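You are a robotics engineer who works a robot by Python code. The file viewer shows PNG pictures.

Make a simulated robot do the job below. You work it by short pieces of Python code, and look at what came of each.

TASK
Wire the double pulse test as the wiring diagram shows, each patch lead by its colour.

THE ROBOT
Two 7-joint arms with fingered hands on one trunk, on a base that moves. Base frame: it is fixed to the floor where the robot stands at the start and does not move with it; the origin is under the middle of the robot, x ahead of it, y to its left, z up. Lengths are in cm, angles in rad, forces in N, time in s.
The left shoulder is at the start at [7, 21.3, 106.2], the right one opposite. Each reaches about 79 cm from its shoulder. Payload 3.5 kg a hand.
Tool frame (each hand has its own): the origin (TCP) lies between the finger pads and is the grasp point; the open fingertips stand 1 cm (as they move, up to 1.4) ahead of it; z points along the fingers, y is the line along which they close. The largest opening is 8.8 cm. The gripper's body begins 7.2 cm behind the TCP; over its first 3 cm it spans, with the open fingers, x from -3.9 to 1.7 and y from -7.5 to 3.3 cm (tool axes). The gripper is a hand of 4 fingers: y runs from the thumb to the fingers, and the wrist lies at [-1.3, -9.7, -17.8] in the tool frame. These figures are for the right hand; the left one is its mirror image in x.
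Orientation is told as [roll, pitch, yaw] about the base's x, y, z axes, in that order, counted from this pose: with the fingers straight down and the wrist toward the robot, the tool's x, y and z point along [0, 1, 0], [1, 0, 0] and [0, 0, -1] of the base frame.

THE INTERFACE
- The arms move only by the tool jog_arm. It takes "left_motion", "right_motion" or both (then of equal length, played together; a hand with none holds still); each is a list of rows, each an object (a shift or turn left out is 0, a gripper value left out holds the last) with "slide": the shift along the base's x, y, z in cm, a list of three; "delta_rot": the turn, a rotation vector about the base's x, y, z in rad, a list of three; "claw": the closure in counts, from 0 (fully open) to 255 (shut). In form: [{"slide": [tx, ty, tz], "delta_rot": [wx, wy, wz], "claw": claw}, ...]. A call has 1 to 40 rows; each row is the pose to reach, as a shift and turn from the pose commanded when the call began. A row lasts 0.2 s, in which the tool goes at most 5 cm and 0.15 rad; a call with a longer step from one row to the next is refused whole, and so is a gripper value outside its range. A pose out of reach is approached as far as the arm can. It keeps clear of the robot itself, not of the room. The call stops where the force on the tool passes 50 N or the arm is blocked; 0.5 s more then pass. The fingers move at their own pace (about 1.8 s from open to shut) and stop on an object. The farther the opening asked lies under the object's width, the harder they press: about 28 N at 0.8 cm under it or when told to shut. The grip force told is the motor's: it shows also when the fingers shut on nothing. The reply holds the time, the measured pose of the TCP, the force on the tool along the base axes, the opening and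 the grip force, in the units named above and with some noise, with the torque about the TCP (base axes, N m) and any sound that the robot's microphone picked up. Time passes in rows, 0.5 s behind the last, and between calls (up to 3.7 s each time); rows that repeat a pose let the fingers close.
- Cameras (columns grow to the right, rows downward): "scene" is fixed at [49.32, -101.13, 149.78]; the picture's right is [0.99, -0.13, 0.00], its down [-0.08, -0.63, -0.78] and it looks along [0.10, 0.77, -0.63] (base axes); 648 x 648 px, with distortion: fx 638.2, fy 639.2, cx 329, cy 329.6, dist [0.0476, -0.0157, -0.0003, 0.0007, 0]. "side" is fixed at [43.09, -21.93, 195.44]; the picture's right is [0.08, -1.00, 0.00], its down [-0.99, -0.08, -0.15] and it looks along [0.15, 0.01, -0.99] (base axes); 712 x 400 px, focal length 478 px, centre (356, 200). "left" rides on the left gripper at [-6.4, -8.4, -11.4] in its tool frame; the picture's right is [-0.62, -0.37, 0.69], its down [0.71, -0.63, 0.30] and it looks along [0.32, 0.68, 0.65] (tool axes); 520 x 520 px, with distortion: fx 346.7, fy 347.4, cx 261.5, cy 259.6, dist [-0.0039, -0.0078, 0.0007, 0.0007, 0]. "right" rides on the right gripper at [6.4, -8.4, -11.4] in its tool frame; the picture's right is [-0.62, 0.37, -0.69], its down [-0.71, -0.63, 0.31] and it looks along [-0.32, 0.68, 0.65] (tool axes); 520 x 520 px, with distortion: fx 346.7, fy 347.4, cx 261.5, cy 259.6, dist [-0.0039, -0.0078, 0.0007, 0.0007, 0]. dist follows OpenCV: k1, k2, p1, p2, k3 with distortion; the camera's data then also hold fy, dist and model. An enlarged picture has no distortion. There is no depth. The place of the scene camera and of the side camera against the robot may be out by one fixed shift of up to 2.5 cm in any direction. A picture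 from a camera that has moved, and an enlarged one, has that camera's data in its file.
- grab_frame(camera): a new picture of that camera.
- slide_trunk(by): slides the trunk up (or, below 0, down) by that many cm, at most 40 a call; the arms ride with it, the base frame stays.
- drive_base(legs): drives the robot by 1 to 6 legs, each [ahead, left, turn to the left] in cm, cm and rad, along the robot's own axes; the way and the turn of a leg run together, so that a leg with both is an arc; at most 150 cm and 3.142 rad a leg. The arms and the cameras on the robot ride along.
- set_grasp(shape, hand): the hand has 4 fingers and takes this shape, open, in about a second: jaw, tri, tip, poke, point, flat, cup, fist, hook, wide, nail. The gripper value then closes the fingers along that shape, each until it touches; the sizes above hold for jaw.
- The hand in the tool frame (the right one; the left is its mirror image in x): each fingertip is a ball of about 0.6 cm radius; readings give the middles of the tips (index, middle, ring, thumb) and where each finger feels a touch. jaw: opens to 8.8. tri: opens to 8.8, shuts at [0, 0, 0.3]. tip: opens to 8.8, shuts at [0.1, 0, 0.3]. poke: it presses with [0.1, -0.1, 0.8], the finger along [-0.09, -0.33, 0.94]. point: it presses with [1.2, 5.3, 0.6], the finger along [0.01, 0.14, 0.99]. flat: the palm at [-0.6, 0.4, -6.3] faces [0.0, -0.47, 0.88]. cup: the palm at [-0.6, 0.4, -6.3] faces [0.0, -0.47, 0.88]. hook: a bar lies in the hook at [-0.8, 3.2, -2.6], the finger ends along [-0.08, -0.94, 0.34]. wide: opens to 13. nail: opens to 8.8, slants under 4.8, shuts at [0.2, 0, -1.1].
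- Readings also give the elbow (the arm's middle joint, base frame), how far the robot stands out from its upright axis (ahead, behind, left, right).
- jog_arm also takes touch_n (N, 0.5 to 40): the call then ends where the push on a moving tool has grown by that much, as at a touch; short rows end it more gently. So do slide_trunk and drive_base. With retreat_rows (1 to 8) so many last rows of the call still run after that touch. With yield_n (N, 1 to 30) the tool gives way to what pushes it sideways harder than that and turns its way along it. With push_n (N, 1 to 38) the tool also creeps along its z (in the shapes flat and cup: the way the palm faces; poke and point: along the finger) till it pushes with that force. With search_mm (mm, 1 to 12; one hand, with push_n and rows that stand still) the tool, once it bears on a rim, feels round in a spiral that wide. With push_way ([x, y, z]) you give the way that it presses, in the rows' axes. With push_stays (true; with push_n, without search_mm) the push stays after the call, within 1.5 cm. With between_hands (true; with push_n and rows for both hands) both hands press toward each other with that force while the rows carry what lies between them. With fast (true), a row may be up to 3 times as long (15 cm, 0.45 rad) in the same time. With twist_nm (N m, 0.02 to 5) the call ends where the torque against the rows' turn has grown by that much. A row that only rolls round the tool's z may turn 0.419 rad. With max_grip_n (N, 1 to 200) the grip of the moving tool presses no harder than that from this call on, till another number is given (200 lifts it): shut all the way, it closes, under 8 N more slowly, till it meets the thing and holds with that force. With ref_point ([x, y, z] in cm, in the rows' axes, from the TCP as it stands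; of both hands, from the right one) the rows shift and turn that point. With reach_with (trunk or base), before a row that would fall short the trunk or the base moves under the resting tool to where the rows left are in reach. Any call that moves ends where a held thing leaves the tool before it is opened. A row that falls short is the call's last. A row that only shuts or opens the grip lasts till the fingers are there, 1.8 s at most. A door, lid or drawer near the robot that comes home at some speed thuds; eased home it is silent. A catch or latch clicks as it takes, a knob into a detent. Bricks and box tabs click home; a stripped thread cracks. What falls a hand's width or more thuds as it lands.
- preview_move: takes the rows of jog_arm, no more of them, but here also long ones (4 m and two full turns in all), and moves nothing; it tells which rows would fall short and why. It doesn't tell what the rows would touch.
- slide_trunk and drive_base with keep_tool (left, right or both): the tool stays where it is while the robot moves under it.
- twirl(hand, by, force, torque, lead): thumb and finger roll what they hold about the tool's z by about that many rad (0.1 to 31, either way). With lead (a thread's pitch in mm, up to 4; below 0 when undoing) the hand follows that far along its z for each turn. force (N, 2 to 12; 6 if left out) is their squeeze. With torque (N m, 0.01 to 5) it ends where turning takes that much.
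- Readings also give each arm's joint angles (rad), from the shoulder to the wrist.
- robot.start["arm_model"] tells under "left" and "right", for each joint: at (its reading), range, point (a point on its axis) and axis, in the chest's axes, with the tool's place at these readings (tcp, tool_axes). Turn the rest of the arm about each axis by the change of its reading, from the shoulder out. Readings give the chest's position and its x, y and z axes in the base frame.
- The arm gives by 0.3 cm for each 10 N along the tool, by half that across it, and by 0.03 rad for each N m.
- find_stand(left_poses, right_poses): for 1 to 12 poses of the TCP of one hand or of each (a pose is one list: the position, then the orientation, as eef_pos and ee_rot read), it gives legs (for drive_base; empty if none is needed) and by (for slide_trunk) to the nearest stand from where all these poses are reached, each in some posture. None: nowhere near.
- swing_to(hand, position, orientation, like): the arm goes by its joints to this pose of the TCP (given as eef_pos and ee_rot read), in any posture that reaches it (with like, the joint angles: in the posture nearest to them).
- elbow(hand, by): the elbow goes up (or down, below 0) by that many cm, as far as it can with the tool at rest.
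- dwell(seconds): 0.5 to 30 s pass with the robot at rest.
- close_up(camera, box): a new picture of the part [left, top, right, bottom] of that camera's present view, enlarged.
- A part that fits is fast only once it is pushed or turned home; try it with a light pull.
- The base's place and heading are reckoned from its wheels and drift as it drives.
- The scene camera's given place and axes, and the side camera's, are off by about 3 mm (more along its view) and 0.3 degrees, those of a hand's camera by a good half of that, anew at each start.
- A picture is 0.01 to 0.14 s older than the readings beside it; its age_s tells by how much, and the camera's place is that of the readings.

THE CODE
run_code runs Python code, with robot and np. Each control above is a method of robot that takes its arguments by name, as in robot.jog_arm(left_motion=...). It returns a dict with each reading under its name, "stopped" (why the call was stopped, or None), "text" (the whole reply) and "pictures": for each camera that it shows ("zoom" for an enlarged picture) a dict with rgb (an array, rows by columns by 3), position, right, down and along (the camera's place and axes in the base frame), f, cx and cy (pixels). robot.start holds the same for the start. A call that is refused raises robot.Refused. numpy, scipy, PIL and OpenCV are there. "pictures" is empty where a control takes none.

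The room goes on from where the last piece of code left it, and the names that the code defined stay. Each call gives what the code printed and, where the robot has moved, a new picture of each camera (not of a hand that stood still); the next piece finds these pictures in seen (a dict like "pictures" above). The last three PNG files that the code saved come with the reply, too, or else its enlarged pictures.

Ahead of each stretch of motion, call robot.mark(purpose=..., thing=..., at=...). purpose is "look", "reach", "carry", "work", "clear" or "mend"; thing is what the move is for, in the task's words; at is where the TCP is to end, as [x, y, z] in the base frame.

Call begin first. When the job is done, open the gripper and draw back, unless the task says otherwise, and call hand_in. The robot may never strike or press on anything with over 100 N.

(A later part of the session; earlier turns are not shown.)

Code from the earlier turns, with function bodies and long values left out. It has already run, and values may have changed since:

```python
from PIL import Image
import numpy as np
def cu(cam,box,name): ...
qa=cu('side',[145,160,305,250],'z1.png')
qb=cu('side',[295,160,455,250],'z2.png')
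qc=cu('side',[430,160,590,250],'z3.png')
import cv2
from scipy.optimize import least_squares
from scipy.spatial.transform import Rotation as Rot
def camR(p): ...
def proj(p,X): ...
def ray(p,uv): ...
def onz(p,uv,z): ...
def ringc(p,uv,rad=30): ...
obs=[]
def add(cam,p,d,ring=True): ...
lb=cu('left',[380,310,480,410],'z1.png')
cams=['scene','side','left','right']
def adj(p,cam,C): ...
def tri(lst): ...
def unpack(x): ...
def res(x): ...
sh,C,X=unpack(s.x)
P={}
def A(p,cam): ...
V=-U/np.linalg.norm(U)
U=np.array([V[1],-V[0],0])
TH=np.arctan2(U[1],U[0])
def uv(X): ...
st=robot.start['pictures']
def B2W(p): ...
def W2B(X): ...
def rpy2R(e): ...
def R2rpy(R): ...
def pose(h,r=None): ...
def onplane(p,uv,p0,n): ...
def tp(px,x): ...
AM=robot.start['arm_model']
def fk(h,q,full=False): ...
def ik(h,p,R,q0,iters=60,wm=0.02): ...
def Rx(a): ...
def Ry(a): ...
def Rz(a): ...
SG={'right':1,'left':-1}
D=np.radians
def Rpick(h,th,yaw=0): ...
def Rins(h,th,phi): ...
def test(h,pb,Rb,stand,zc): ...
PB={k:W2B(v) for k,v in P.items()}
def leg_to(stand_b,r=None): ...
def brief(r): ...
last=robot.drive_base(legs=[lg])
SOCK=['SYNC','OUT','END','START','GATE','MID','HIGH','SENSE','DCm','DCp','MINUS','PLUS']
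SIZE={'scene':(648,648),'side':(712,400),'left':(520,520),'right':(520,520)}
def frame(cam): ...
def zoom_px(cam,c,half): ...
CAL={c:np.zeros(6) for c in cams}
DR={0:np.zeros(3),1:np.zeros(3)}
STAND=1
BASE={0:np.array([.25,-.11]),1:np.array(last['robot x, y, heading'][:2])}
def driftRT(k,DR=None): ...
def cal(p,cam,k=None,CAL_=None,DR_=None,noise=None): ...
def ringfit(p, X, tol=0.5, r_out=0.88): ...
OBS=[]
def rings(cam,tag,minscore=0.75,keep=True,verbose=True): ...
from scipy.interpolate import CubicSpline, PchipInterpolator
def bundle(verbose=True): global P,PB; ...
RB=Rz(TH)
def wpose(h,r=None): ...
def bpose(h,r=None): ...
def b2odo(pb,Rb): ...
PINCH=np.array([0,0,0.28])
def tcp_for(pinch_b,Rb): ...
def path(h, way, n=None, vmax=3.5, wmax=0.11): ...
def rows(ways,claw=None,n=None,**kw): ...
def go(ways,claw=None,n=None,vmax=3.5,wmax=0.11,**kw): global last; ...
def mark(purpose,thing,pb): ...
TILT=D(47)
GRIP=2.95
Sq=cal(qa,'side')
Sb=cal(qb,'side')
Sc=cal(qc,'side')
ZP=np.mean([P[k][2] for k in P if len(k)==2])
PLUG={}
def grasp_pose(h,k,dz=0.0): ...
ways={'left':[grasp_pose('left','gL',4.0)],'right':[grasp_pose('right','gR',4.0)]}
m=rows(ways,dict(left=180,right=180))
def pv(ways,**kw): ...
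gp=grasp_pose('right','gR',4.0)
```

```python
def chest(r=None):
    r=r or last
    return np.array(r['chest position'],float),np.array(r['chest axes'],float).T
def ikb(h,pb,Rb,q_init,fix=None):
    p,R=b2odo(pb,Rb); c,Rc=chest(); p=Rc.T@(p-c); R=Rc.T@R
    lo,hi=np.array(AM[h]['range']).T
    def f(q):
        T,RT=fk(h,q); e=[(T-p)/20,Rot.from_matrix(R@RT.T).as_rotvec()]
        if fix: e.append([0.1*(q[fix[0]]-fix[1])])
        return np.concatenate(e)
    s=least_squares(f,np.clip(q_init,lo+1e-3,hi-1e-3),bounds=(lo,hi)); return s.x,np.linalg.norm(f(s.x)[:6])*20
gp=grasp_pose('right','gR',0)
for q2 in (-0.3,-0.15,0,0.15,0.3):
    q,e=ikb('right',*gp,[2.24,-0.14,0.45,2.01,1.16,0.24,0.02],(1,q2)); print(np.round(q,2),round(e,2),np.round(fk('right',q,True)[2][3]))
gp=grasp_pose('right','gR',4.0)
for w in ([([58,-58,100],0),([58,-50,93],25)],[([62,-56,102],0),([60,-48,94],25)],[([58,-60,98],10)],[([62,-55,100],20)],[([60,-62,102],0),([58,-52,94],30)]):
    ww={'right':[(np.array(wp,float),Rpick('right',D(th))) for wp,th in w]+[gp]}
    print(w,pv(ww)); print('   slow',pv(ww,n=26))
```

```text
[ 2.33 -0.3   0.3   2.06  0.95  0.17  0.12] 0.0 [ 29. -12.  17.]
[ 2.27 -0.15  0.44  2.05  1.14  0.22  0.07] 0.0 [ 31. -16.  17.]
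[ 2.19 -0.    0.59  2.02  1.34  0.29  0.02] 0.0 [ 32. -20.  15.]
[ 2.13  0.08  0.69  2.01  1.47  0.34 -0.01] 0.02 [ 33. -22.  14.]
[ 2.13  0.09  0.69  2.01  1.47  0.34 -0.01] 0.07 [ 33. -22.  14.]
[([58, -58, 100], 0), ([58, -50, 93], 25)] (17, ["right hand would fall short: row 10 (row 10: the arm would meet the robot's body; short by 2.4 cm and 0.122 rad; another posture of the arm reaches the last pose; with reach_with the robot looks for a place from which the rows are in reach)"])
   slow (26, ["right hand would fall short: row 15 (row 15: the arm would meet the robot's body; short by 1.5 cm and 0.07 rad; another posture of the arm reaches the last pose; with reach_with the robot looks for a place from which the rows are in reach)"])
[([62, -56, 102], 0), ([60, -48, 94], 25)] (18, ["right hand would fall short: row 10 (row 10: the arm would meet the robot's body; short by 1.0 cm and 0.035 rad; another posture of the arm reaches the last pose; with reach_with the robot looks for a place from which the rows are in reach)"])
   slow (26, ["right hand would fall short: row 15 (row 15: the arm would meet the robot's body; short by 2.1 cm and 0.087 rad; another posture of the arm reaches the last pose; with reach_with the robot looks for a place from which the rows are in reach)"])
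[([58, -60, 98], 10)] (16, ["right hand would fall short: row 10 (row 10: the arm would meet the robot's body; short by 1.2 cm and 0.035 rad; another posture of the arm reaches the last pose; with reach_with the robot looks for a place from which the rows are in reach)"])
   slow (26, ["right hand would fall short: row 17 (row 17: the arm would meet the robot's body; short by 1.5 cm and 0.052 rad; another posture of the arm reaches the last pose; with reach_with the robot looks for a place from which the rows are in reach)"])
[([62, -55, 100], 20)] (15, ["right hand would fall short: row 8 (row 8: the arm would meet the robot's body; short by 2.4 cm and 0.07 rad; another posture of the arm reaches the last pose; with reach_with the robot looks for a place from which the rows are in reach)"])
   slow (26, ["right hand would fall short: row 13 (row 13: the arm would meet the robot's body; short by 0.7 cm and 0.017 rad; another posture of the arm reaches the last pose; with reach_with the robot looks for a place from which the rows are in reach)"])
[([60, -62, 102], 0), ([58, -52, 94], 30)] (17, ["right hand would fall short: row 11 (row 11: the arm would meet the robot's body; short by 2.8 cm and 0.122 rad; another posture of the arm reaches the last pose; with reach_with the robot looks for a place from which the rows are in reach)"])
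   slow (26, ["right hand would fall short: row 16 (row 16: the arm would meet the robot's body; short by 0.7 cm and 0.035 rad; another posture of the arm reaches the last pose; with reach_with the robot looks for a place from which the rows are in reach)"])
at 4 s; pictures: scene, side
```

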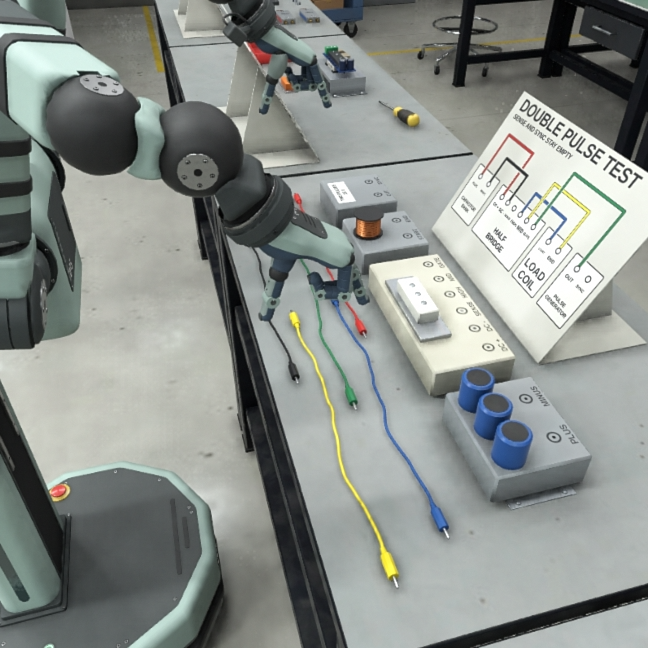

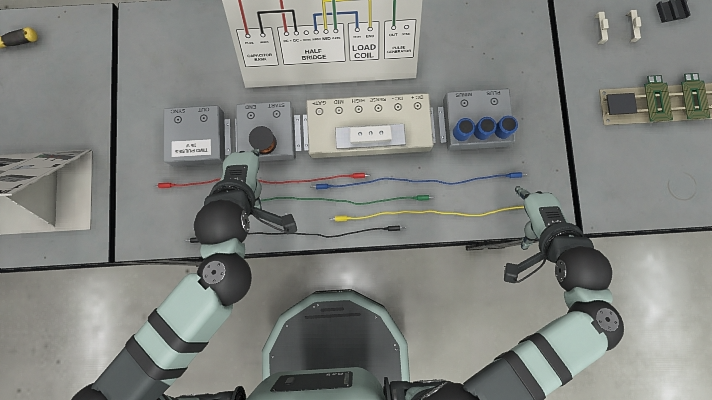

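```python
gp=grasp_pose('right','gR',11.0)
q,e=ikb('right',*gp,[2.24,-0.14,0.45,2.01,1.16,0.24,0.02],(1,-0.02)); print(np.round(q,2),e)
qa_=np.array(last['right_joint angles']); c,Rc=chest()
for t in np.linspace(0,1,6): print(np.round(W2B(c+Rc@fk('right',qa_+(q-qa_)*t)[0]),1))
mark('reach','green patch lead',grasp_pose('right','gR')[0])
p,R=b2odo(*gp)
last=robot.swing_to(hand='right',position=[float(a) for a in p],orientation=[float(a) for a in R2rpy(R)],like=[float(a) for a in q]); brief(last)
ways={'left':[grasp_pose('left','gL',4.0)],'right':[grasp_pose('right','gR',4.0)]}
n,t=pv(ways); print(n,t)
if not any('short' in l for l in t): go(ways,dict(left=180,right=180))
```

```text
[ 2.58 -0.02  0.55  2.08  1.17  0.04 -0.18] 1.835786130643464e-10
[ 46.8 -59.1 112.2]
[ 52.5 -57.7 105.5]
[ 55.3 -55.4  99.3]
[ 56.  -52.5  95.2]
[ 55.7 -49.2  93.9]
[ 55.2 -45.5  96. ]
t 7.9 stopped None base [9.56, -18.98, 0.143] chest z 106.14
  left B [ 56.14 -12.84 115.19] rot [0.0, 0.001, 0.14] F [0.0, -0.7, 0.0] w 8.77 g 0.1 q [ 2.89  0.13  0.79  1.58  0.89 -0.66 -0.16]
  right B [ 55.29 -45.6   95.96] rot [-0.817, 0.003, 0.111] F [0.6, 0.2, -0.3] w 8.81 g 0.2 q [ 2.6  -0.03  0.53  2.09  1.14  0.03 -0.17]
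12 ['every row is in reach']
t 11.5 stopped None base [9.56, -18.98, 0.143] chest z 106.21
  left B [56.68 -0.26 89.08] rot [0.822, 0.006, 0.106] F [0.4, 0.8, -0.8] w 2.53 g 0.0 q [ 2.38 -0.22  0.56  1.98  1.14  0.08 -0.02]
  right B [ 55.06 -45.53  89.09] rot [-0.818, -0.004, 0.119] F [-0.3, -0.9, -0.1] w 2.5 g 0.1 q [ 2.4  -0.1   0.49  2.1   1.16  0.18  0.01]
  > left joints allow a turn about the tool's z of: [2.443, -0.175]
  > right joints allow a turn about the tool's z of: [0.524, -2.618]
at 11 s; pictures: scene, right, left, side
```

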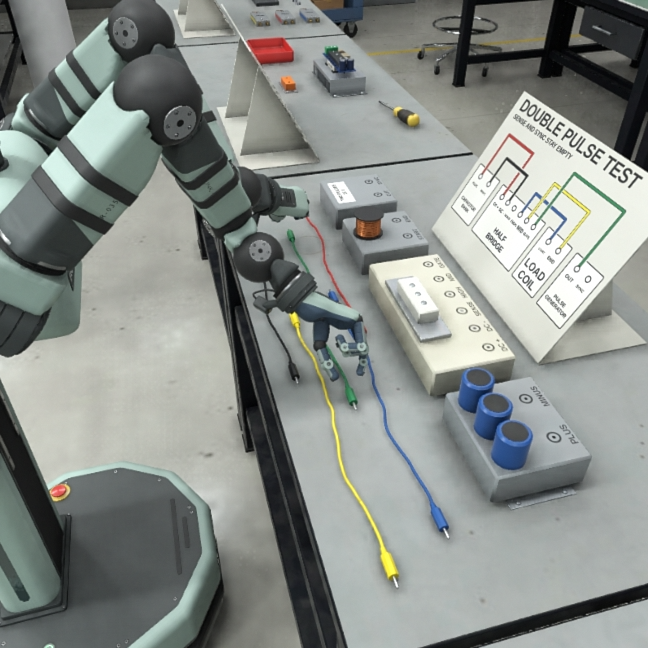

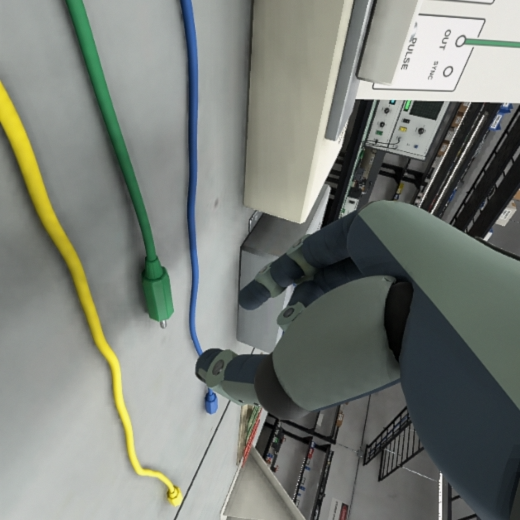

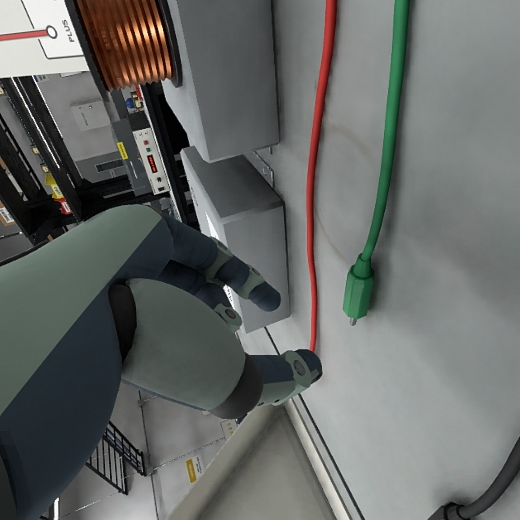

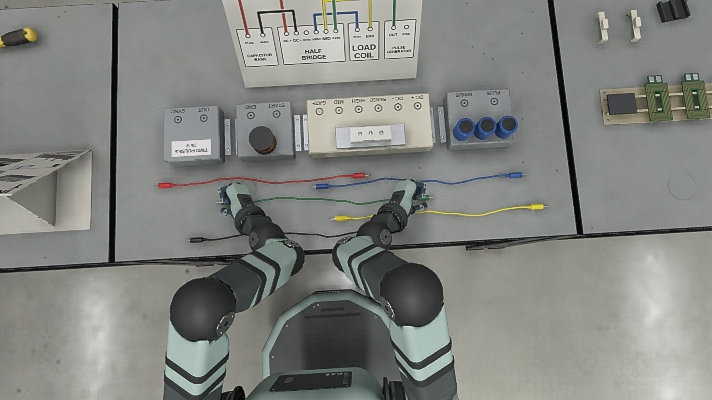

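```python
print(last['left_fingertips'],last['right_fingertips'])
PROF=[(0,0.03),(0.12,0.14),(1.3,0.15),(1.3,0.66),(4.0,0.66),(4.12,0.45),(4.12,0.42),(5.02,0.3)]
def basis(d):
    a=np.cross(d,[0.3,0.5,0.81]); a/=np.linalg.norm(a); return a,np.cross(d,a)
def draw_plug(img,pc,tipW,dW,col=(255,0,255)):
    a,b=basis(dW); an=np.linspace(0,2*np.pi,33)
    view=tipW-pc['position']; s=np.cross(dW,view); s/=np.linalg.norm(s)
    def pl(pts): cv2.polylines(img,[np.round(proj(pc,pts)*16).astype(np.int32)],False,col,1,cv2.LINE_AA,4)
    for sg in (1,-1): pl(np.array([tipW-l*dW+sg*r_*s for l,r_ in PROF]))
    for l,r_ in (PROF[3],PROF[4],PROF[7]): pl(tipW-l*dW+r_*(np.outer(np.cos(an),a)+np.outer(np.sin(an),b)))
def dot(img,pc,X,col=(255,0,0),r_=3):
    q=proj(pc,X); cv2.circle(img,(int(round(q[0]*16)),int(round(q[1]*16))),r_*16,col,1,cv2.LINE_AA,4)
def zoom_at(cam,XW,half_cm=3.5):
    pc=cal(frame(cam),cam); dist=(XW-pc['position'])@pc['along']
    W,Hh=SIZE[cam]; half=max(half_cm/dist*pc['f']*W/Hh,W/12)
    return zoom_px(cam,proj(pc,XW),half)
def tipsW(h,r=None):
    r=r or last; p,R=wpose(h,r); return p+np.array(r[h+'_fingertips'])@R.T
def save(imgs,name):
    Hh=max(i.shape[0] for i in imgs); Image.fromarray(np.hstack([np.pad(i,((0,Hh-i.shape[0]),(0,0),(0,0))) for i in imgs])).save(name)
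ZZ={}
for i,(h,k) in enumerate((('left','gL'),('right','gR'))):
    t,d=PLUG[k]; tw,dw=RB@t,RB@d
    z=zoom_at(h,tw-2.5*dw,2.5); ZZ[h]=z; pc=cal(z,h); im=z['rgb'].copy(); draw_plug(im,pc,tw,dw); save([z['rgb'],im],f'z{i+1}.png')
z=zoom_at('scene',RB@PLUG['gR'][0]+np.array([0,2,2]),6); pc=cal(z,'scene'); im=z['rgb'].copy()
for X in tipsW('right'): dot(im,pc,X)
draw_plug(im,pc,RB@PLUG['gR'][0],RB@PLUG['gR'][1]); save([im],'z3.png')
```

```text
[[0.02, 1.75, 0.24], [0.71, -0.32, -4.02], [2.06, -0.64, -4.61], [-0.07, -1.89, 0.16]] [[0.01, 1.82, 0.3], [-0.8, -0.33, -3.9], [-2.09, -0.58, -4.6], [-0.06, -1.93, 0.28]]
at 11 s; pictures: z1.png, z2.png, z3.png
```

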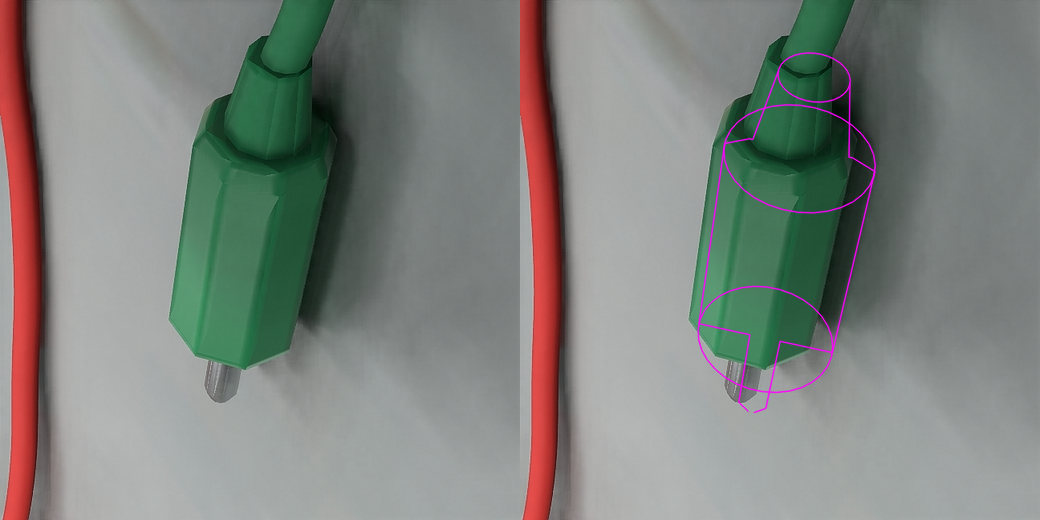

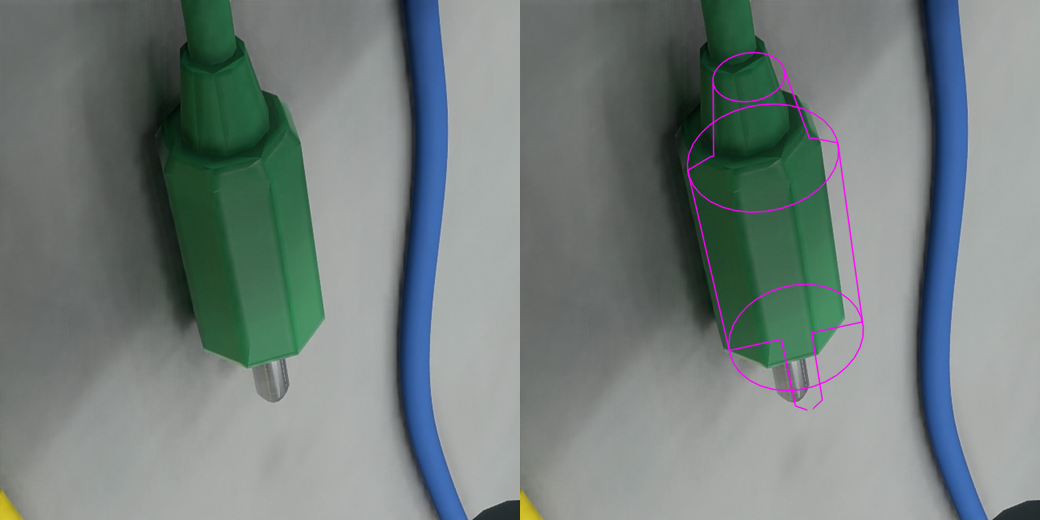

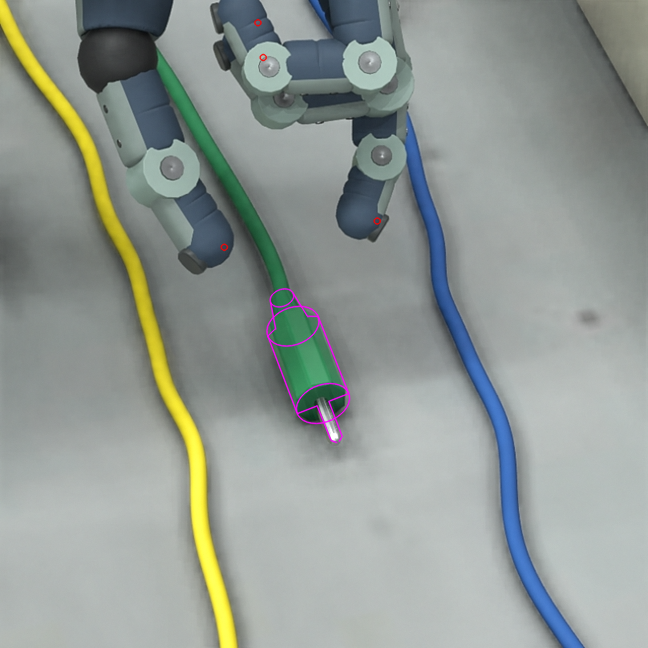

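```python
def strip(p): return {a:b for a,b in p.items() if a!='rgb'}
zs_prev=z
T_={}
ims=[]
for cam,h in (('scene','right'),('side','right'),('side','left')):
    tw=tipsW(h); z=zoom_at(cam,(tw[0]+tw[3])/2,3.2); T_[cam,h]=z; im=z['rgb'].copy()
    for X in tw[[0,3]]: dot(im,cal(z,cam),X)
    ims.append(im)
for i,im in enumerate(ims): save([im],f'z{i+1}.png')
```

```text
at 11 s; pictures: z1.png, z2.png, z3.png
```

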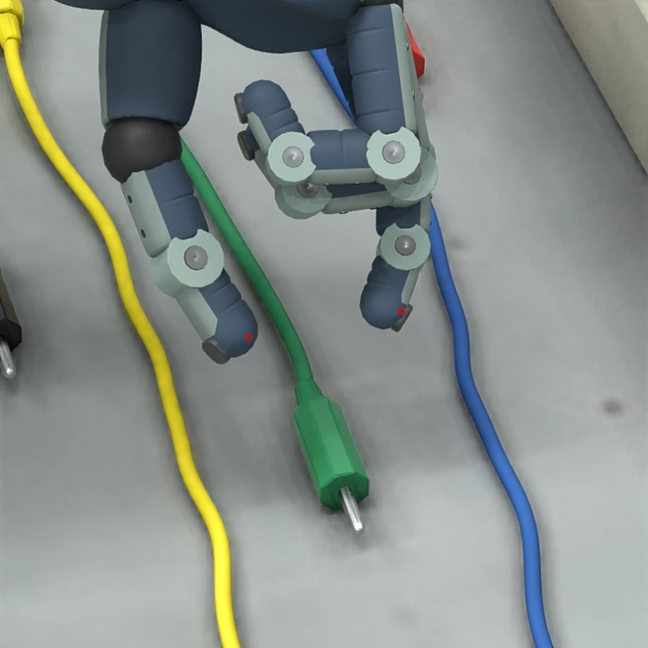

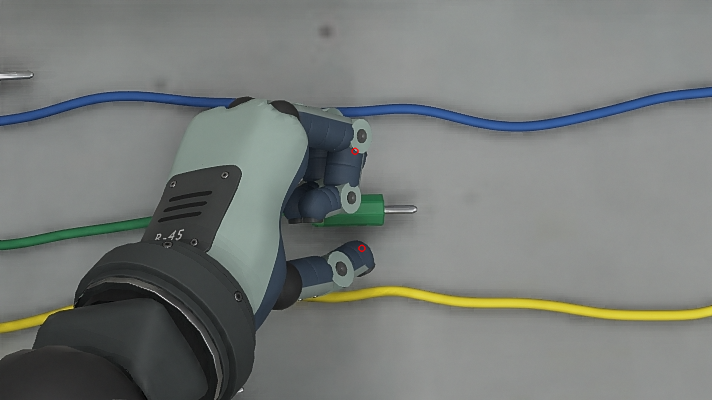

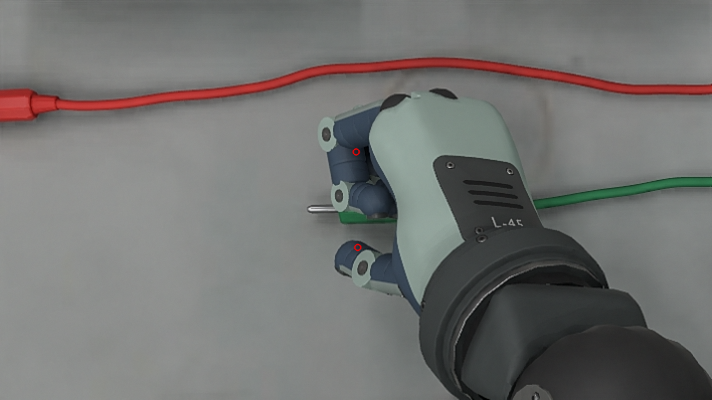

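```python
HOBS=[]
def addhand(cam,z,h,i,uv_,sd=0.07):
    p,R=pose(h); ft=np.array(last[h+'_fingertips'][i]); HOBS.append(dict(cam=cam,p=strip(z),X=p+R@ft,uv=np.array(uv_,float),stand=STAND,sd=sd))
addhand('scene',T_['scene','right'],'right',3,(232,333)); addhand('scene',T_['scene','right'],'right',0,(385,304))
addhand('side',T_['side','right'],'right',3,(357,257)); addhand('side',T_['side','left'],'left',3,(352,257))
def addobs(cam,z,k,uv_,pic,sd=2.0,stand=None):
    OBS.append(dict(cam=cam,p=strip(z),k=k,uv=np.array(uv_,float),stand=STAND if stand is None else stand,pic=pic,sd=sd))
addobs('left',ZZ['left'],'gL',(219,394),'left2',3); addobs('right',ZZ['right'],'gR',(274,393),'right2',3)
addobs('left',ZZ['left'],'gLe',(281,52),'left2',3); addobs('right',ZZ['right'],'gRe',(212,50),'right2',3)
addobs('side',qa,'gLe',(411,186.5),'side0',1,0); addobs('side',qb,'gRe',(527,169),'side0',1,0); addobs('scene',zs_prev,'gRe',(283,296),'scene0',2,0)
addobs('left',lb,'gLe',(274,42),'left0',2,0)
for k in ('gL','gR'): P[k+'e']=RB@(PLUG[k][0]-5*PLUG[k][1])
def bundle(verbose=True):
    global P,PB
    nm=sorted(set(o['k'] for o in OBS)); stands=sorted(k for k in DR if k>0); pics=sorted(set(o['pic'] for o in OBS if o['cam'] in SG))
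    groups={}
    for o in OBS: groups.setdefault((o['cam'],o['pic'],o['stand']),[]).append(o)
    G=[]
    for (c,pic,k),L in groups.items():
        xy=np.array([[(o['uv'][0]-o['p']['cx'])/o['p']['f'],(o['uv'][1]-o['p']['cy'])/o['p']['f']] for o in L])
        w=np.array([o['p']['f']/o['sd'] for o in L]); idx=[nm.index(o['k']) for o in L]
        base=dict(position=np.mean([o['p']['position'] for o in L],0))
        Rm=Rot.from_matrix(np.array([camR(o['p']) for o in L])).mean().as_matrix(); base['right'],base['down'],base['along']=Rm
        base.update(f=1.,cx=0.,cy=0.); G.append((c,pic,k,base,xy,w,idx))
    def un(x):
        Cc={c:x[3+6*i:9+6*i] for i,c in enumerate(cams)}; n=27
        Dd={0:np.zeros(3)}
        for k in stands: Dd[k]=x[n:n+3]; n+=3
        N={}
        for pc in pics: N[pc]=x[n:n+6]; n+=6
        return x[:3],Cc,Dd,N,x[n:].reshape(-1,3)
    si=[nm.index(k) for k in SOCK]; pi_=[i for i in range(len(nm)) if i not in si]
    def rs(x):
        sh,Cc,Dd,N,X=un(x); r=[sh/1.5]
        for c in cams:
            if c in SG: r+=[Cc[c][:3]/0.18,Cc[c][3:]/0.0025]
            else: r+=[(Cc[c][:3]-camR(st[c])@sh)/0.3,Cc[c][3:]/0.004]
        for k in stands: r.append((Dd[k]-Dd[k-1])/np.array([1,1,0.02]))
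        for pc in pics: r.append(N[pc]/np.array([.04,.04,.04,.0015,.0015,.0015]))
        r.append((X[si,2]-X[si,2].mean())/0.01); r.append((X[pi_,2]-X[pi_,2].mean())/0.05)
        for c,pic,k,base,xy,w,idx in G:
            r.append(((proj(cal(base,c,k,Cc,Dd,N.get(pic)),X[idx])-xy)*w[:,None]).ravel())
        for o in HOBS:
            Rd,td=driftRT(o['stand'],Dd); Xw=Rd@o['X']+td; pc=cal(o['p'],o['cam'],0,Cc,Dd)
            r.append((proj(pc,Xw)-o['uv'])/pc['f']*np.linalg.norm(Xw-pc['position'])/o['sd'])
        return np.concatenate(r)
    x0=np.r_[sh,np.concatenate([CAL[c] for c in cams]),np.concatenate([DR[k] for k in stands]),np.zeros(6*len(pics)),np.array([P[k] for k in nm]).ravel()]
    s=least_squares(rs,x0,x_scale='jac',max_nfev=15)
    _,Cc,Dd,N,X=un(s.x); CAL.update(Cc); DR.update(Dd)
    for k,x in zip(nm,X): P[k]=x
    PB={k:W2B(v) for k,v in P.items()}
    if verbose:
        print('cost',round(s.cost,1),'n',len(OBS),'drift',np.round(DR[STAND],4),'z sock',round(X[si,2].mean(),2),'z plug',round(X[pi_,2].mean(),2),'hand res',np.round(s.fun[-2*len(HOBS):],1))
        for c in SG: print(' ',c,np.round(CAL[c],4))
bundle()
for k in ('gL','gLe','gR','gRe','OUT','GATE','PLUS'): print(k,np.round(PB[k],2))
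for h in SG: print(h,np.round(W2B(tipsW(h)[0]),2),np.round(W2B(tipsW(h)[3]),2))
for i,(h,k) in enumerate((('left','gL'),('right','gR'))):
    d=PB[k]-PB[k+'e']; d[2]=0; d/=np.linalg.norm(d); PLUG[k]=(PB[k].copy(),d); print(k,d)
    z=ZZ[h]; im=z['rgb'].copy(); draw_plug(im,cal(z,h),P[k],RB@d); save([im],f'z{i+1}.png')
z=T_['scene','right']; im=z['rgb'].copy()
for X in tipsW('right'): dot(im,cal(z,'scene'),X)
save([im],'z3.png')
```

```text
cost 12.6 n 84 drift [0.2219 0.1723 0.0011] z sock 89.1 z plug 84.68 hand res [ 0.2 -0.8  0.1  0.1  0.3 -0.4  0.4 -0.3]
  right [ 1.971e-01  3.700e-03  3.840e-01  3.000e-04 -2.000e-03 -6.000e-04]
  left [ 0.1028 -0.0736  0.1259 -0.0036 -0.0011  0.0016]
gL [57.61  2.96 84.67]
gLe [57.43 -2.08 84.66]
gR [ 55.69 -48.65  84.7 ]
gRe [ 55.9  -43.63  84.67]
OUT [76.95  4.22 89.1 ]
GATE [ 76.94 -22.74  89.1 ]
PLUS [ 76.93 -63.77  89.1 ]
right [ 57.15 -45.59  88.88] [ 53.4  -45.54  88.93]
left [5.866e+01 7.000e-02 8.892e+01] [5.501e+01 7.000e-02 8.893e+01]
gL [0.03506736 0.99938495 0.        ]
gR [-0.04128401 -0.99914745  0.        ]
at 11 s; pictures: z1.png, z2.png, z3.png
```

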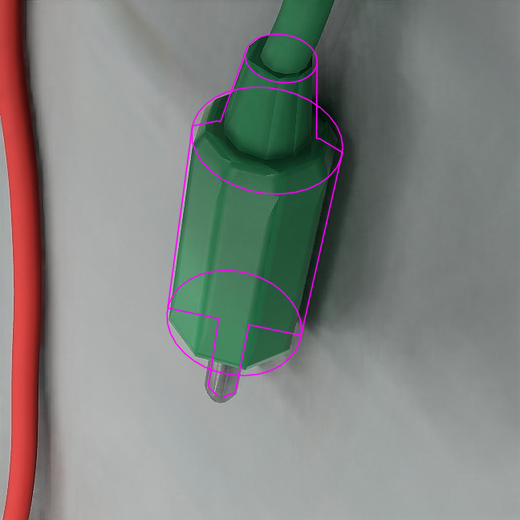

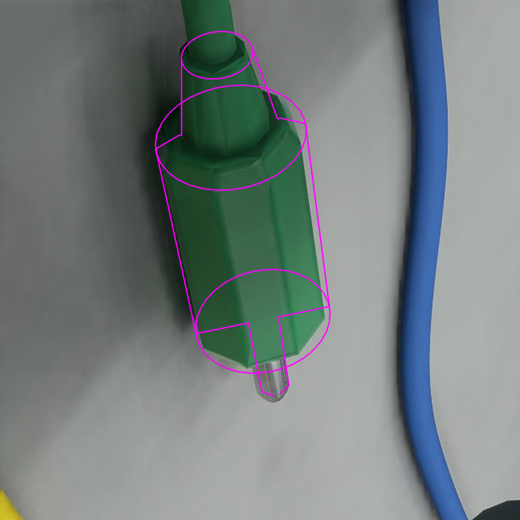

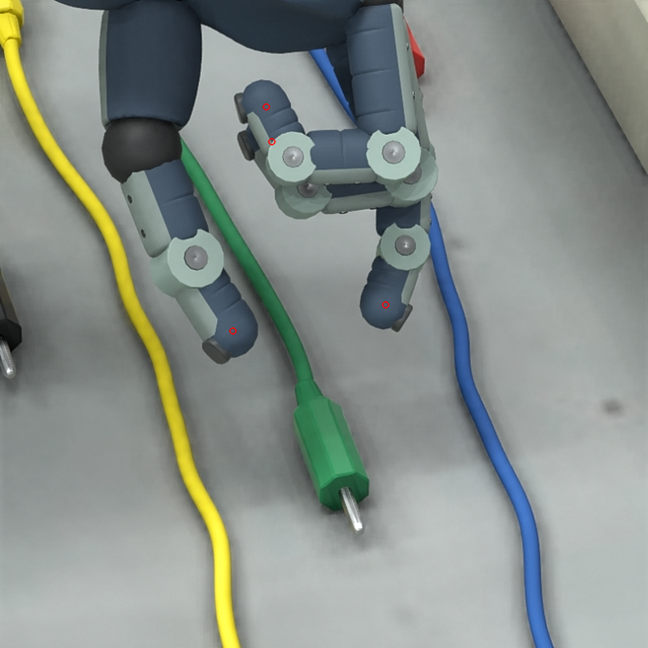

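```python
PINCH=np.array([0,-0.04,0.27])
ways={'left':[grasp_pose('left','gL',0.08)],'right':[grasp_pose('right','gR',0.08)]}
mark('reach','green patch lead',ways['right'][0][0])
go(ways,dict(left=190,right=190),n=5,touch_n=4)
def showtips():
    for h in SG:
        T=tipsW(h); print(h,'index',np.round(W2B(T[0]),2),'thumb',np.round(W2B(T[3]),2),'mid',np.round(W2B((T[0]+T[3])/2),2))
showtips()
for h,k in (('left','gL'),('right','gR')): print(k,np.round(PLUG[k][0]-GRIP*PLUG[k][1],2))
ims=[]
for h in ('left','right'): ims.append(zoom_at(h,wpose(h)[0],3.5)['rgb'])
save(ims,'z1.png'); save([zoom_at('scene',wpose('right')[0],3.5)['rgb']],'z2.png')
```

```text
t 13.7 stopped None base [9.56, -18.98, 0.143] chest z 106.23
  left B [57.27 -0.47 84.89] rot [0.82, -0.003, 0.108] F [0.4, 0.5, 0.6] w 2.48 g 3.2 q [ 2.22 -0.22  0.55  1.91  1.21  0.17  0.02]
  right B [ 55.67 -45.6   84.96] rot [-0.825, -0.001, 0.102] F [0.1, 0.1, 2.2] w 2.24 g 0.1 q [ 2.25 -0.15  0.44  2.02  1.16  0.22  0.07]
  > left_touch: [-, -, -, [-0.22, -2.08, 1.02]]
  > right_touch: [[0.29, 1.95, 1.02], -, -, [0.19, -2.17, 1.03]]
  > left joints allow a turn about the tool's z of: [2.443, -0.175]
  > right joints allow a turn about the tool's z of: [0.175, -2.793]
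right index [ 57.71 -45.73  84.78] thumb [ 54.12 -45.51  84.87] mid [ 55.91 -45.62  84.83]
left index [ 5.919e+01 -8.000e-02  8.466e+01] thumb [ 5.575e+01 -6.000e-02  8.482e+01] mid [ 5.747e+01 -7.000e-02  8.474e+01]
gL [5.750e+01 1.000e-02 8.467e+01]
gR [ 55.81 -45.7   84.7 ]
at 14 s; pictures: scene, right, left, side, z1.png, z2.png
```

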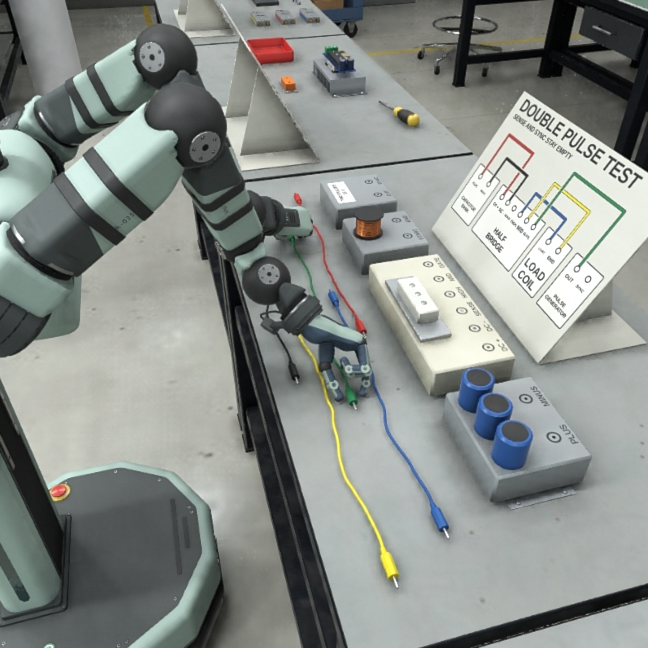

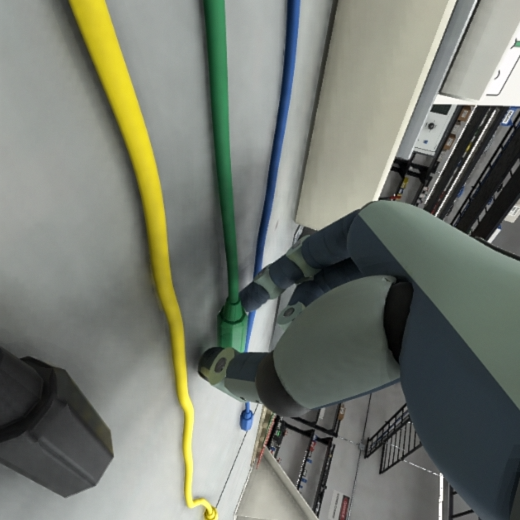

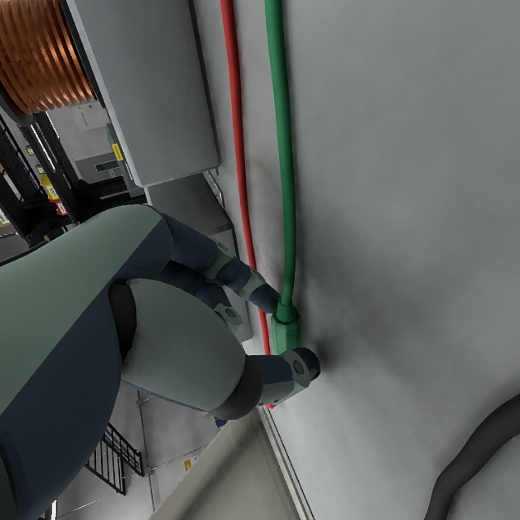

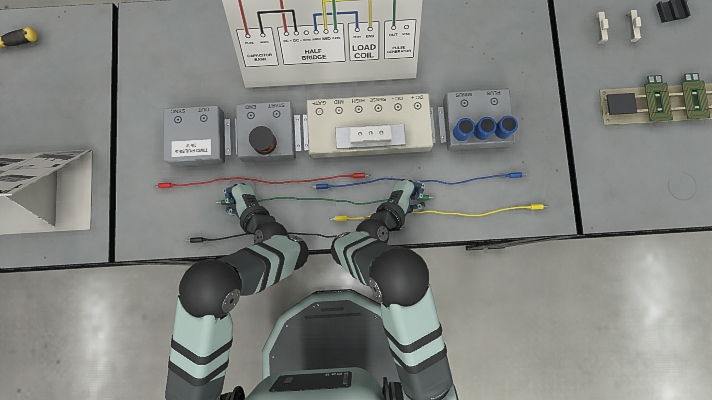

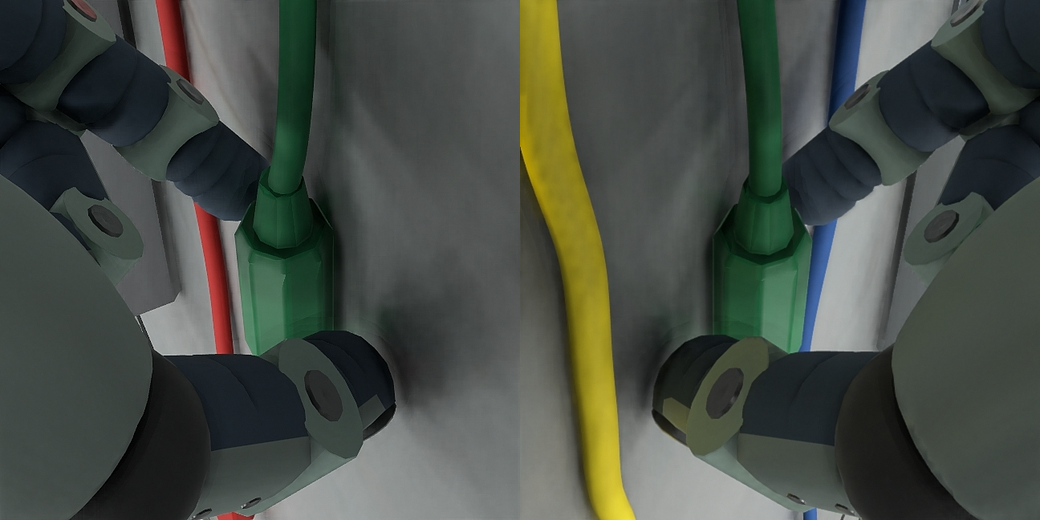

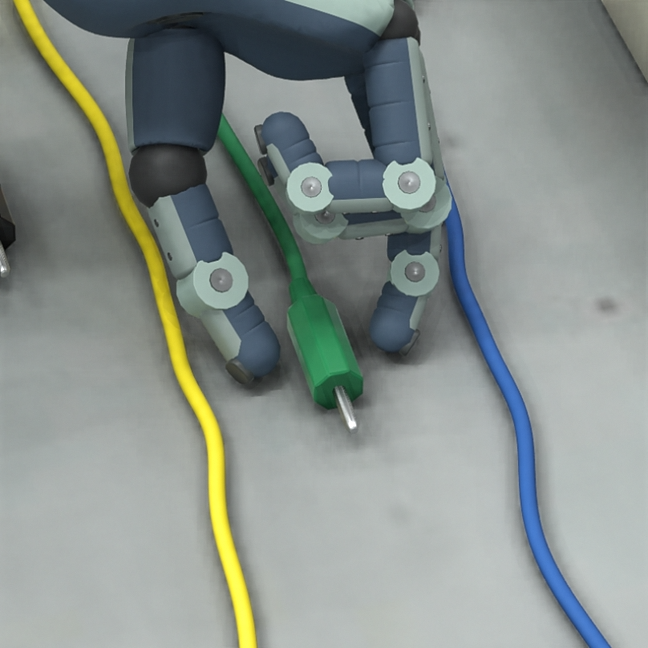

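```python
def jog(**kw):
    global last
    last=robot.jog_arm(**kw); brief(last); return last
jog(left_motion=[dict(slide=[0,0,0.04],claw=255)]*3,right_motion=[dict(slide=[0,0,0.0],claw=255)]*3)
showtips(); print(last['left_fingertips'],last['right_fingertips'])
ims=[]
for h in ('left','right'): ims.append(zoom_at(h,wpose(h)[0],3.5)['rgb'])
save(ims,'z1.png'); save([zoom_at('scene',wpose('right')[0],3.5)['rgb']],'z2.png')
```

```text
t 14.5 stopped stopped in row 1 (left hand): the held thing left the tool; the commanded pose is now the measured one base [9.57, -18.98, 0.143] chest z 106.22
  left B [57.29 -0.48 84.86] rot [0.82, -0.003, 0.108] F [-0.4, 0.2, -0.5] w 1.66 g 15.9 q [ 2.22 -0.22  0.55  1.91  1.21  0.17  0.02]
  right B [ 55.68 -45.49  84.94] rot [-0.826, 0.0, 0.101] F [0.2, 1.1, 1.2] w 0.02 g 2.9 q [ 2.25 -0.15  0.44  2.02  1.16  0.22  0.07]
  > left_touch: [[-0.11, 0.7, 0.15], -, -, [-0.12, -0.53, 0.08]]
  > right_touch: [[-0.06, 0.74, 0.67], -, -, [0.03, -0.48, 0.39]]
  > left joints allow a turn about the tool's z of: [2.443, -0.175]
  > right joints allow a turn about the tool's z of: [0.175, -2.793]
  > stopped in row 1 (left hand): the held thing left the tool; the commanded pose is now the measured one
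right index [ 56.98 -45.74  84.62] thumb [ 54.86 -45.57  84.68] mid [ 55.92 -45.66  84.65]
left index [58.55 -0.17 84.54] thumb [56.58 -0.16 84.78] mid [57.57 -0.17 84.66]
[[-0.14, 1.04, 0.32], [0.68, -0.24, -4.13], [2.06, -0.64, -4.92], [0.0, -0.93, 0.12]] [[-0.04, 1.04, 0.52], [-0.79, -0.31, -4.02], [-2.09, -0.58, -4.6], [-0.03, -1.08, 0.41]]
at 15 s; pictures: scene, right, left, side, z1.png, z2.png
```

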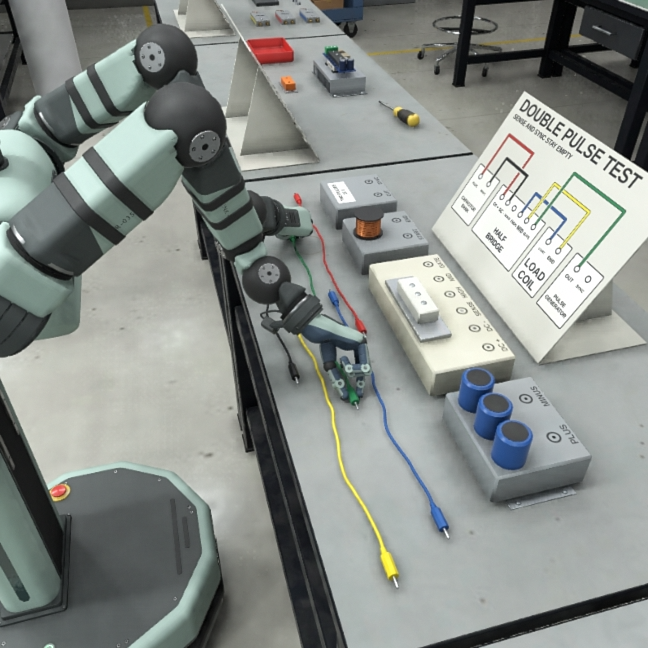

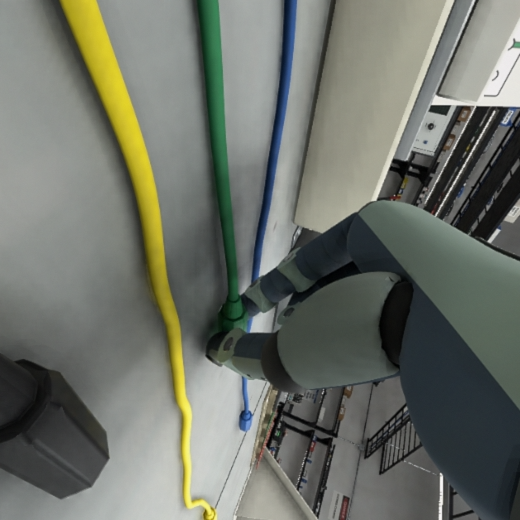

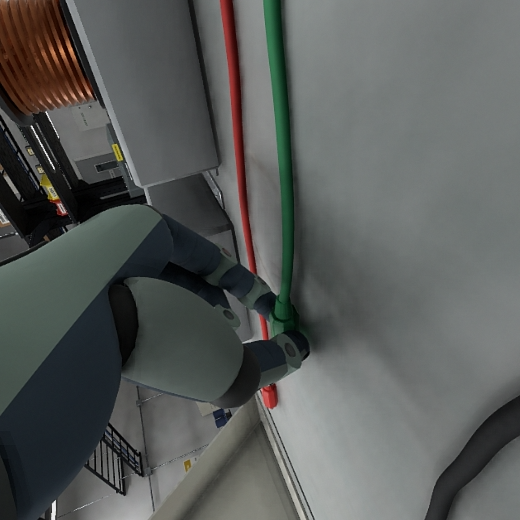

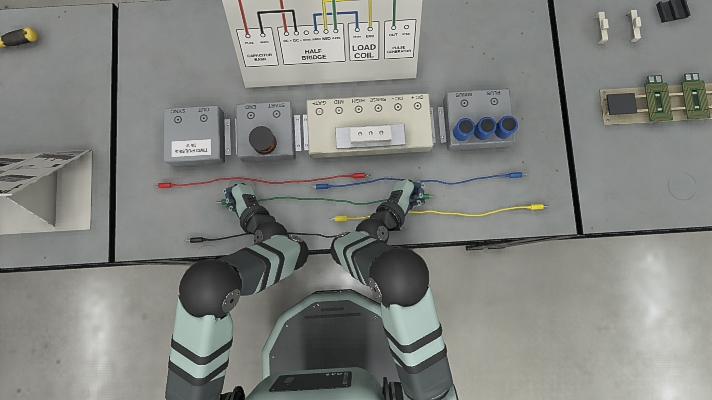

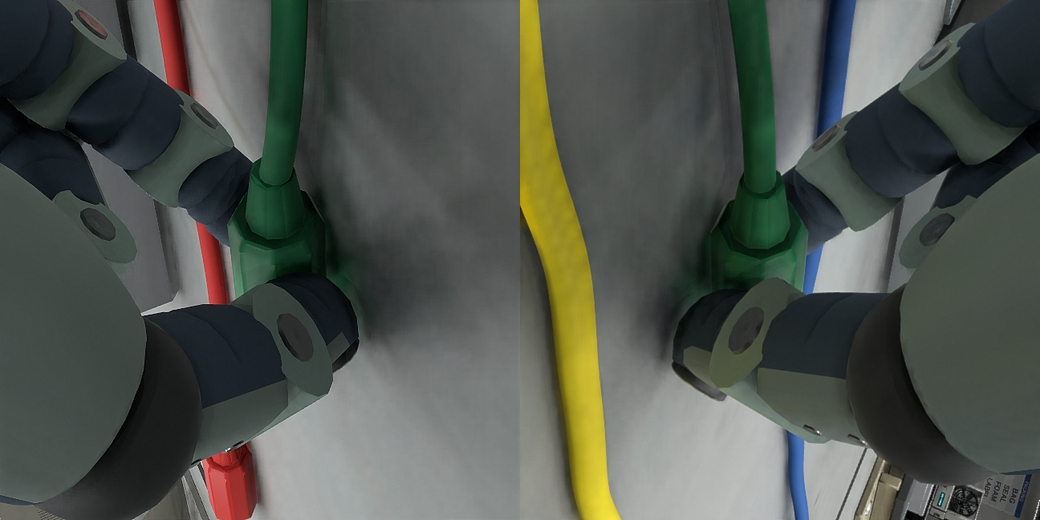

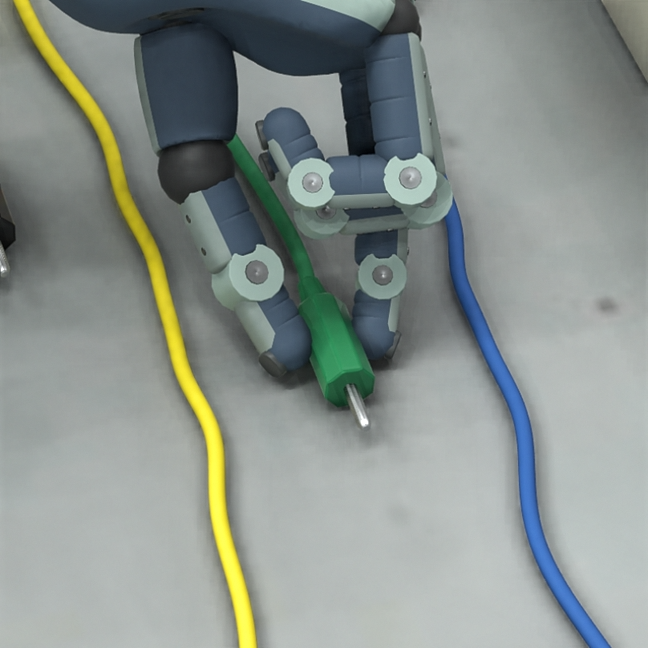

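```python
r=robot.grab_frame(camera='left'); print([k for k in r.keys()]); print(r['text'])
```

```text
['stopped', 'text', 'taken', 'pictures']
taken
at 15 s; pictures: none, as the robot has not moved
```

```python
jog(left_motion=[dict(claw=255)]*2,right_motion=[dict(claw=255)]*2)
showtips(); print(last['left_fingertips'],last['right_fingertips'])
ims=[]
for h in ('left','right'): ims.append(zoom_at(h,wpose(h)[0],3.5)['rgb'])
save(ims,'z1.png'); save([zoom_at('scene',wpose('right')[0],3.5)['rgb']],'z2.png')
```

```text
t 15.4 stopped None base [9.56, -18.99, 0.143] chest z 106.22
  left B [57.28 -0.49 84.86] rot [0.82, -0.003, 0.108] F [0.4, 0.4, 0.1] w 1.17 g 28.5 q [ 2.22 -0.22  0.55  1.92  1.21  0.17  0.02]
  right B [ 55.66 -45.52  84.93] rot [-0.826, 0.0, 0.101] F [-0.1, 0.1, 0.1] w 0.28 g 27.9 q [ 2.25 -0.15  0.44  2.02  1.16  0.22  0.07]
  > left_mean force: [0.03, 0.22, -0.08]
  > left_touch: [[-0.05, 0.73, 0.14], -, -, [-0.01, -0.51, 0.1]]
  > right_mean force: [0.51, 0.33, 0.63]
  > right_touch: [[-0.03, 0.77, 0.36], -, -, [0.04, -0.49, 0.21]]
  > left joints allow a turn about the tool's z of: [2.443, -0.175]
  > right joints allow a turn about the tool's z of: [0.175, -2.793]
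right index [ 56.82 -45.63  84.54] thumb [ 55.08 -45.49  84.85] mid [ 55.95 -45.56  84.7 ]
left index [58.55 -0.18 84.54] thumb [56.69 -0.2  84.72] mid [57.62 -0.19 84.63]
[[-0.14, 1.04, 0.32], [0.83, -0.35, -4.82], [2.1, -0.49, -5.45], [-0.06, -0.82, 0.14]] [[0.1, 0.9, 0.47], [-0.74, -0.33, -4.62], [-2.14, -0.54, -5.17], [-0.08, -0.84, 0.2]]
at 15 s; pictures: scene, left, side, z1.png, z2.png
```

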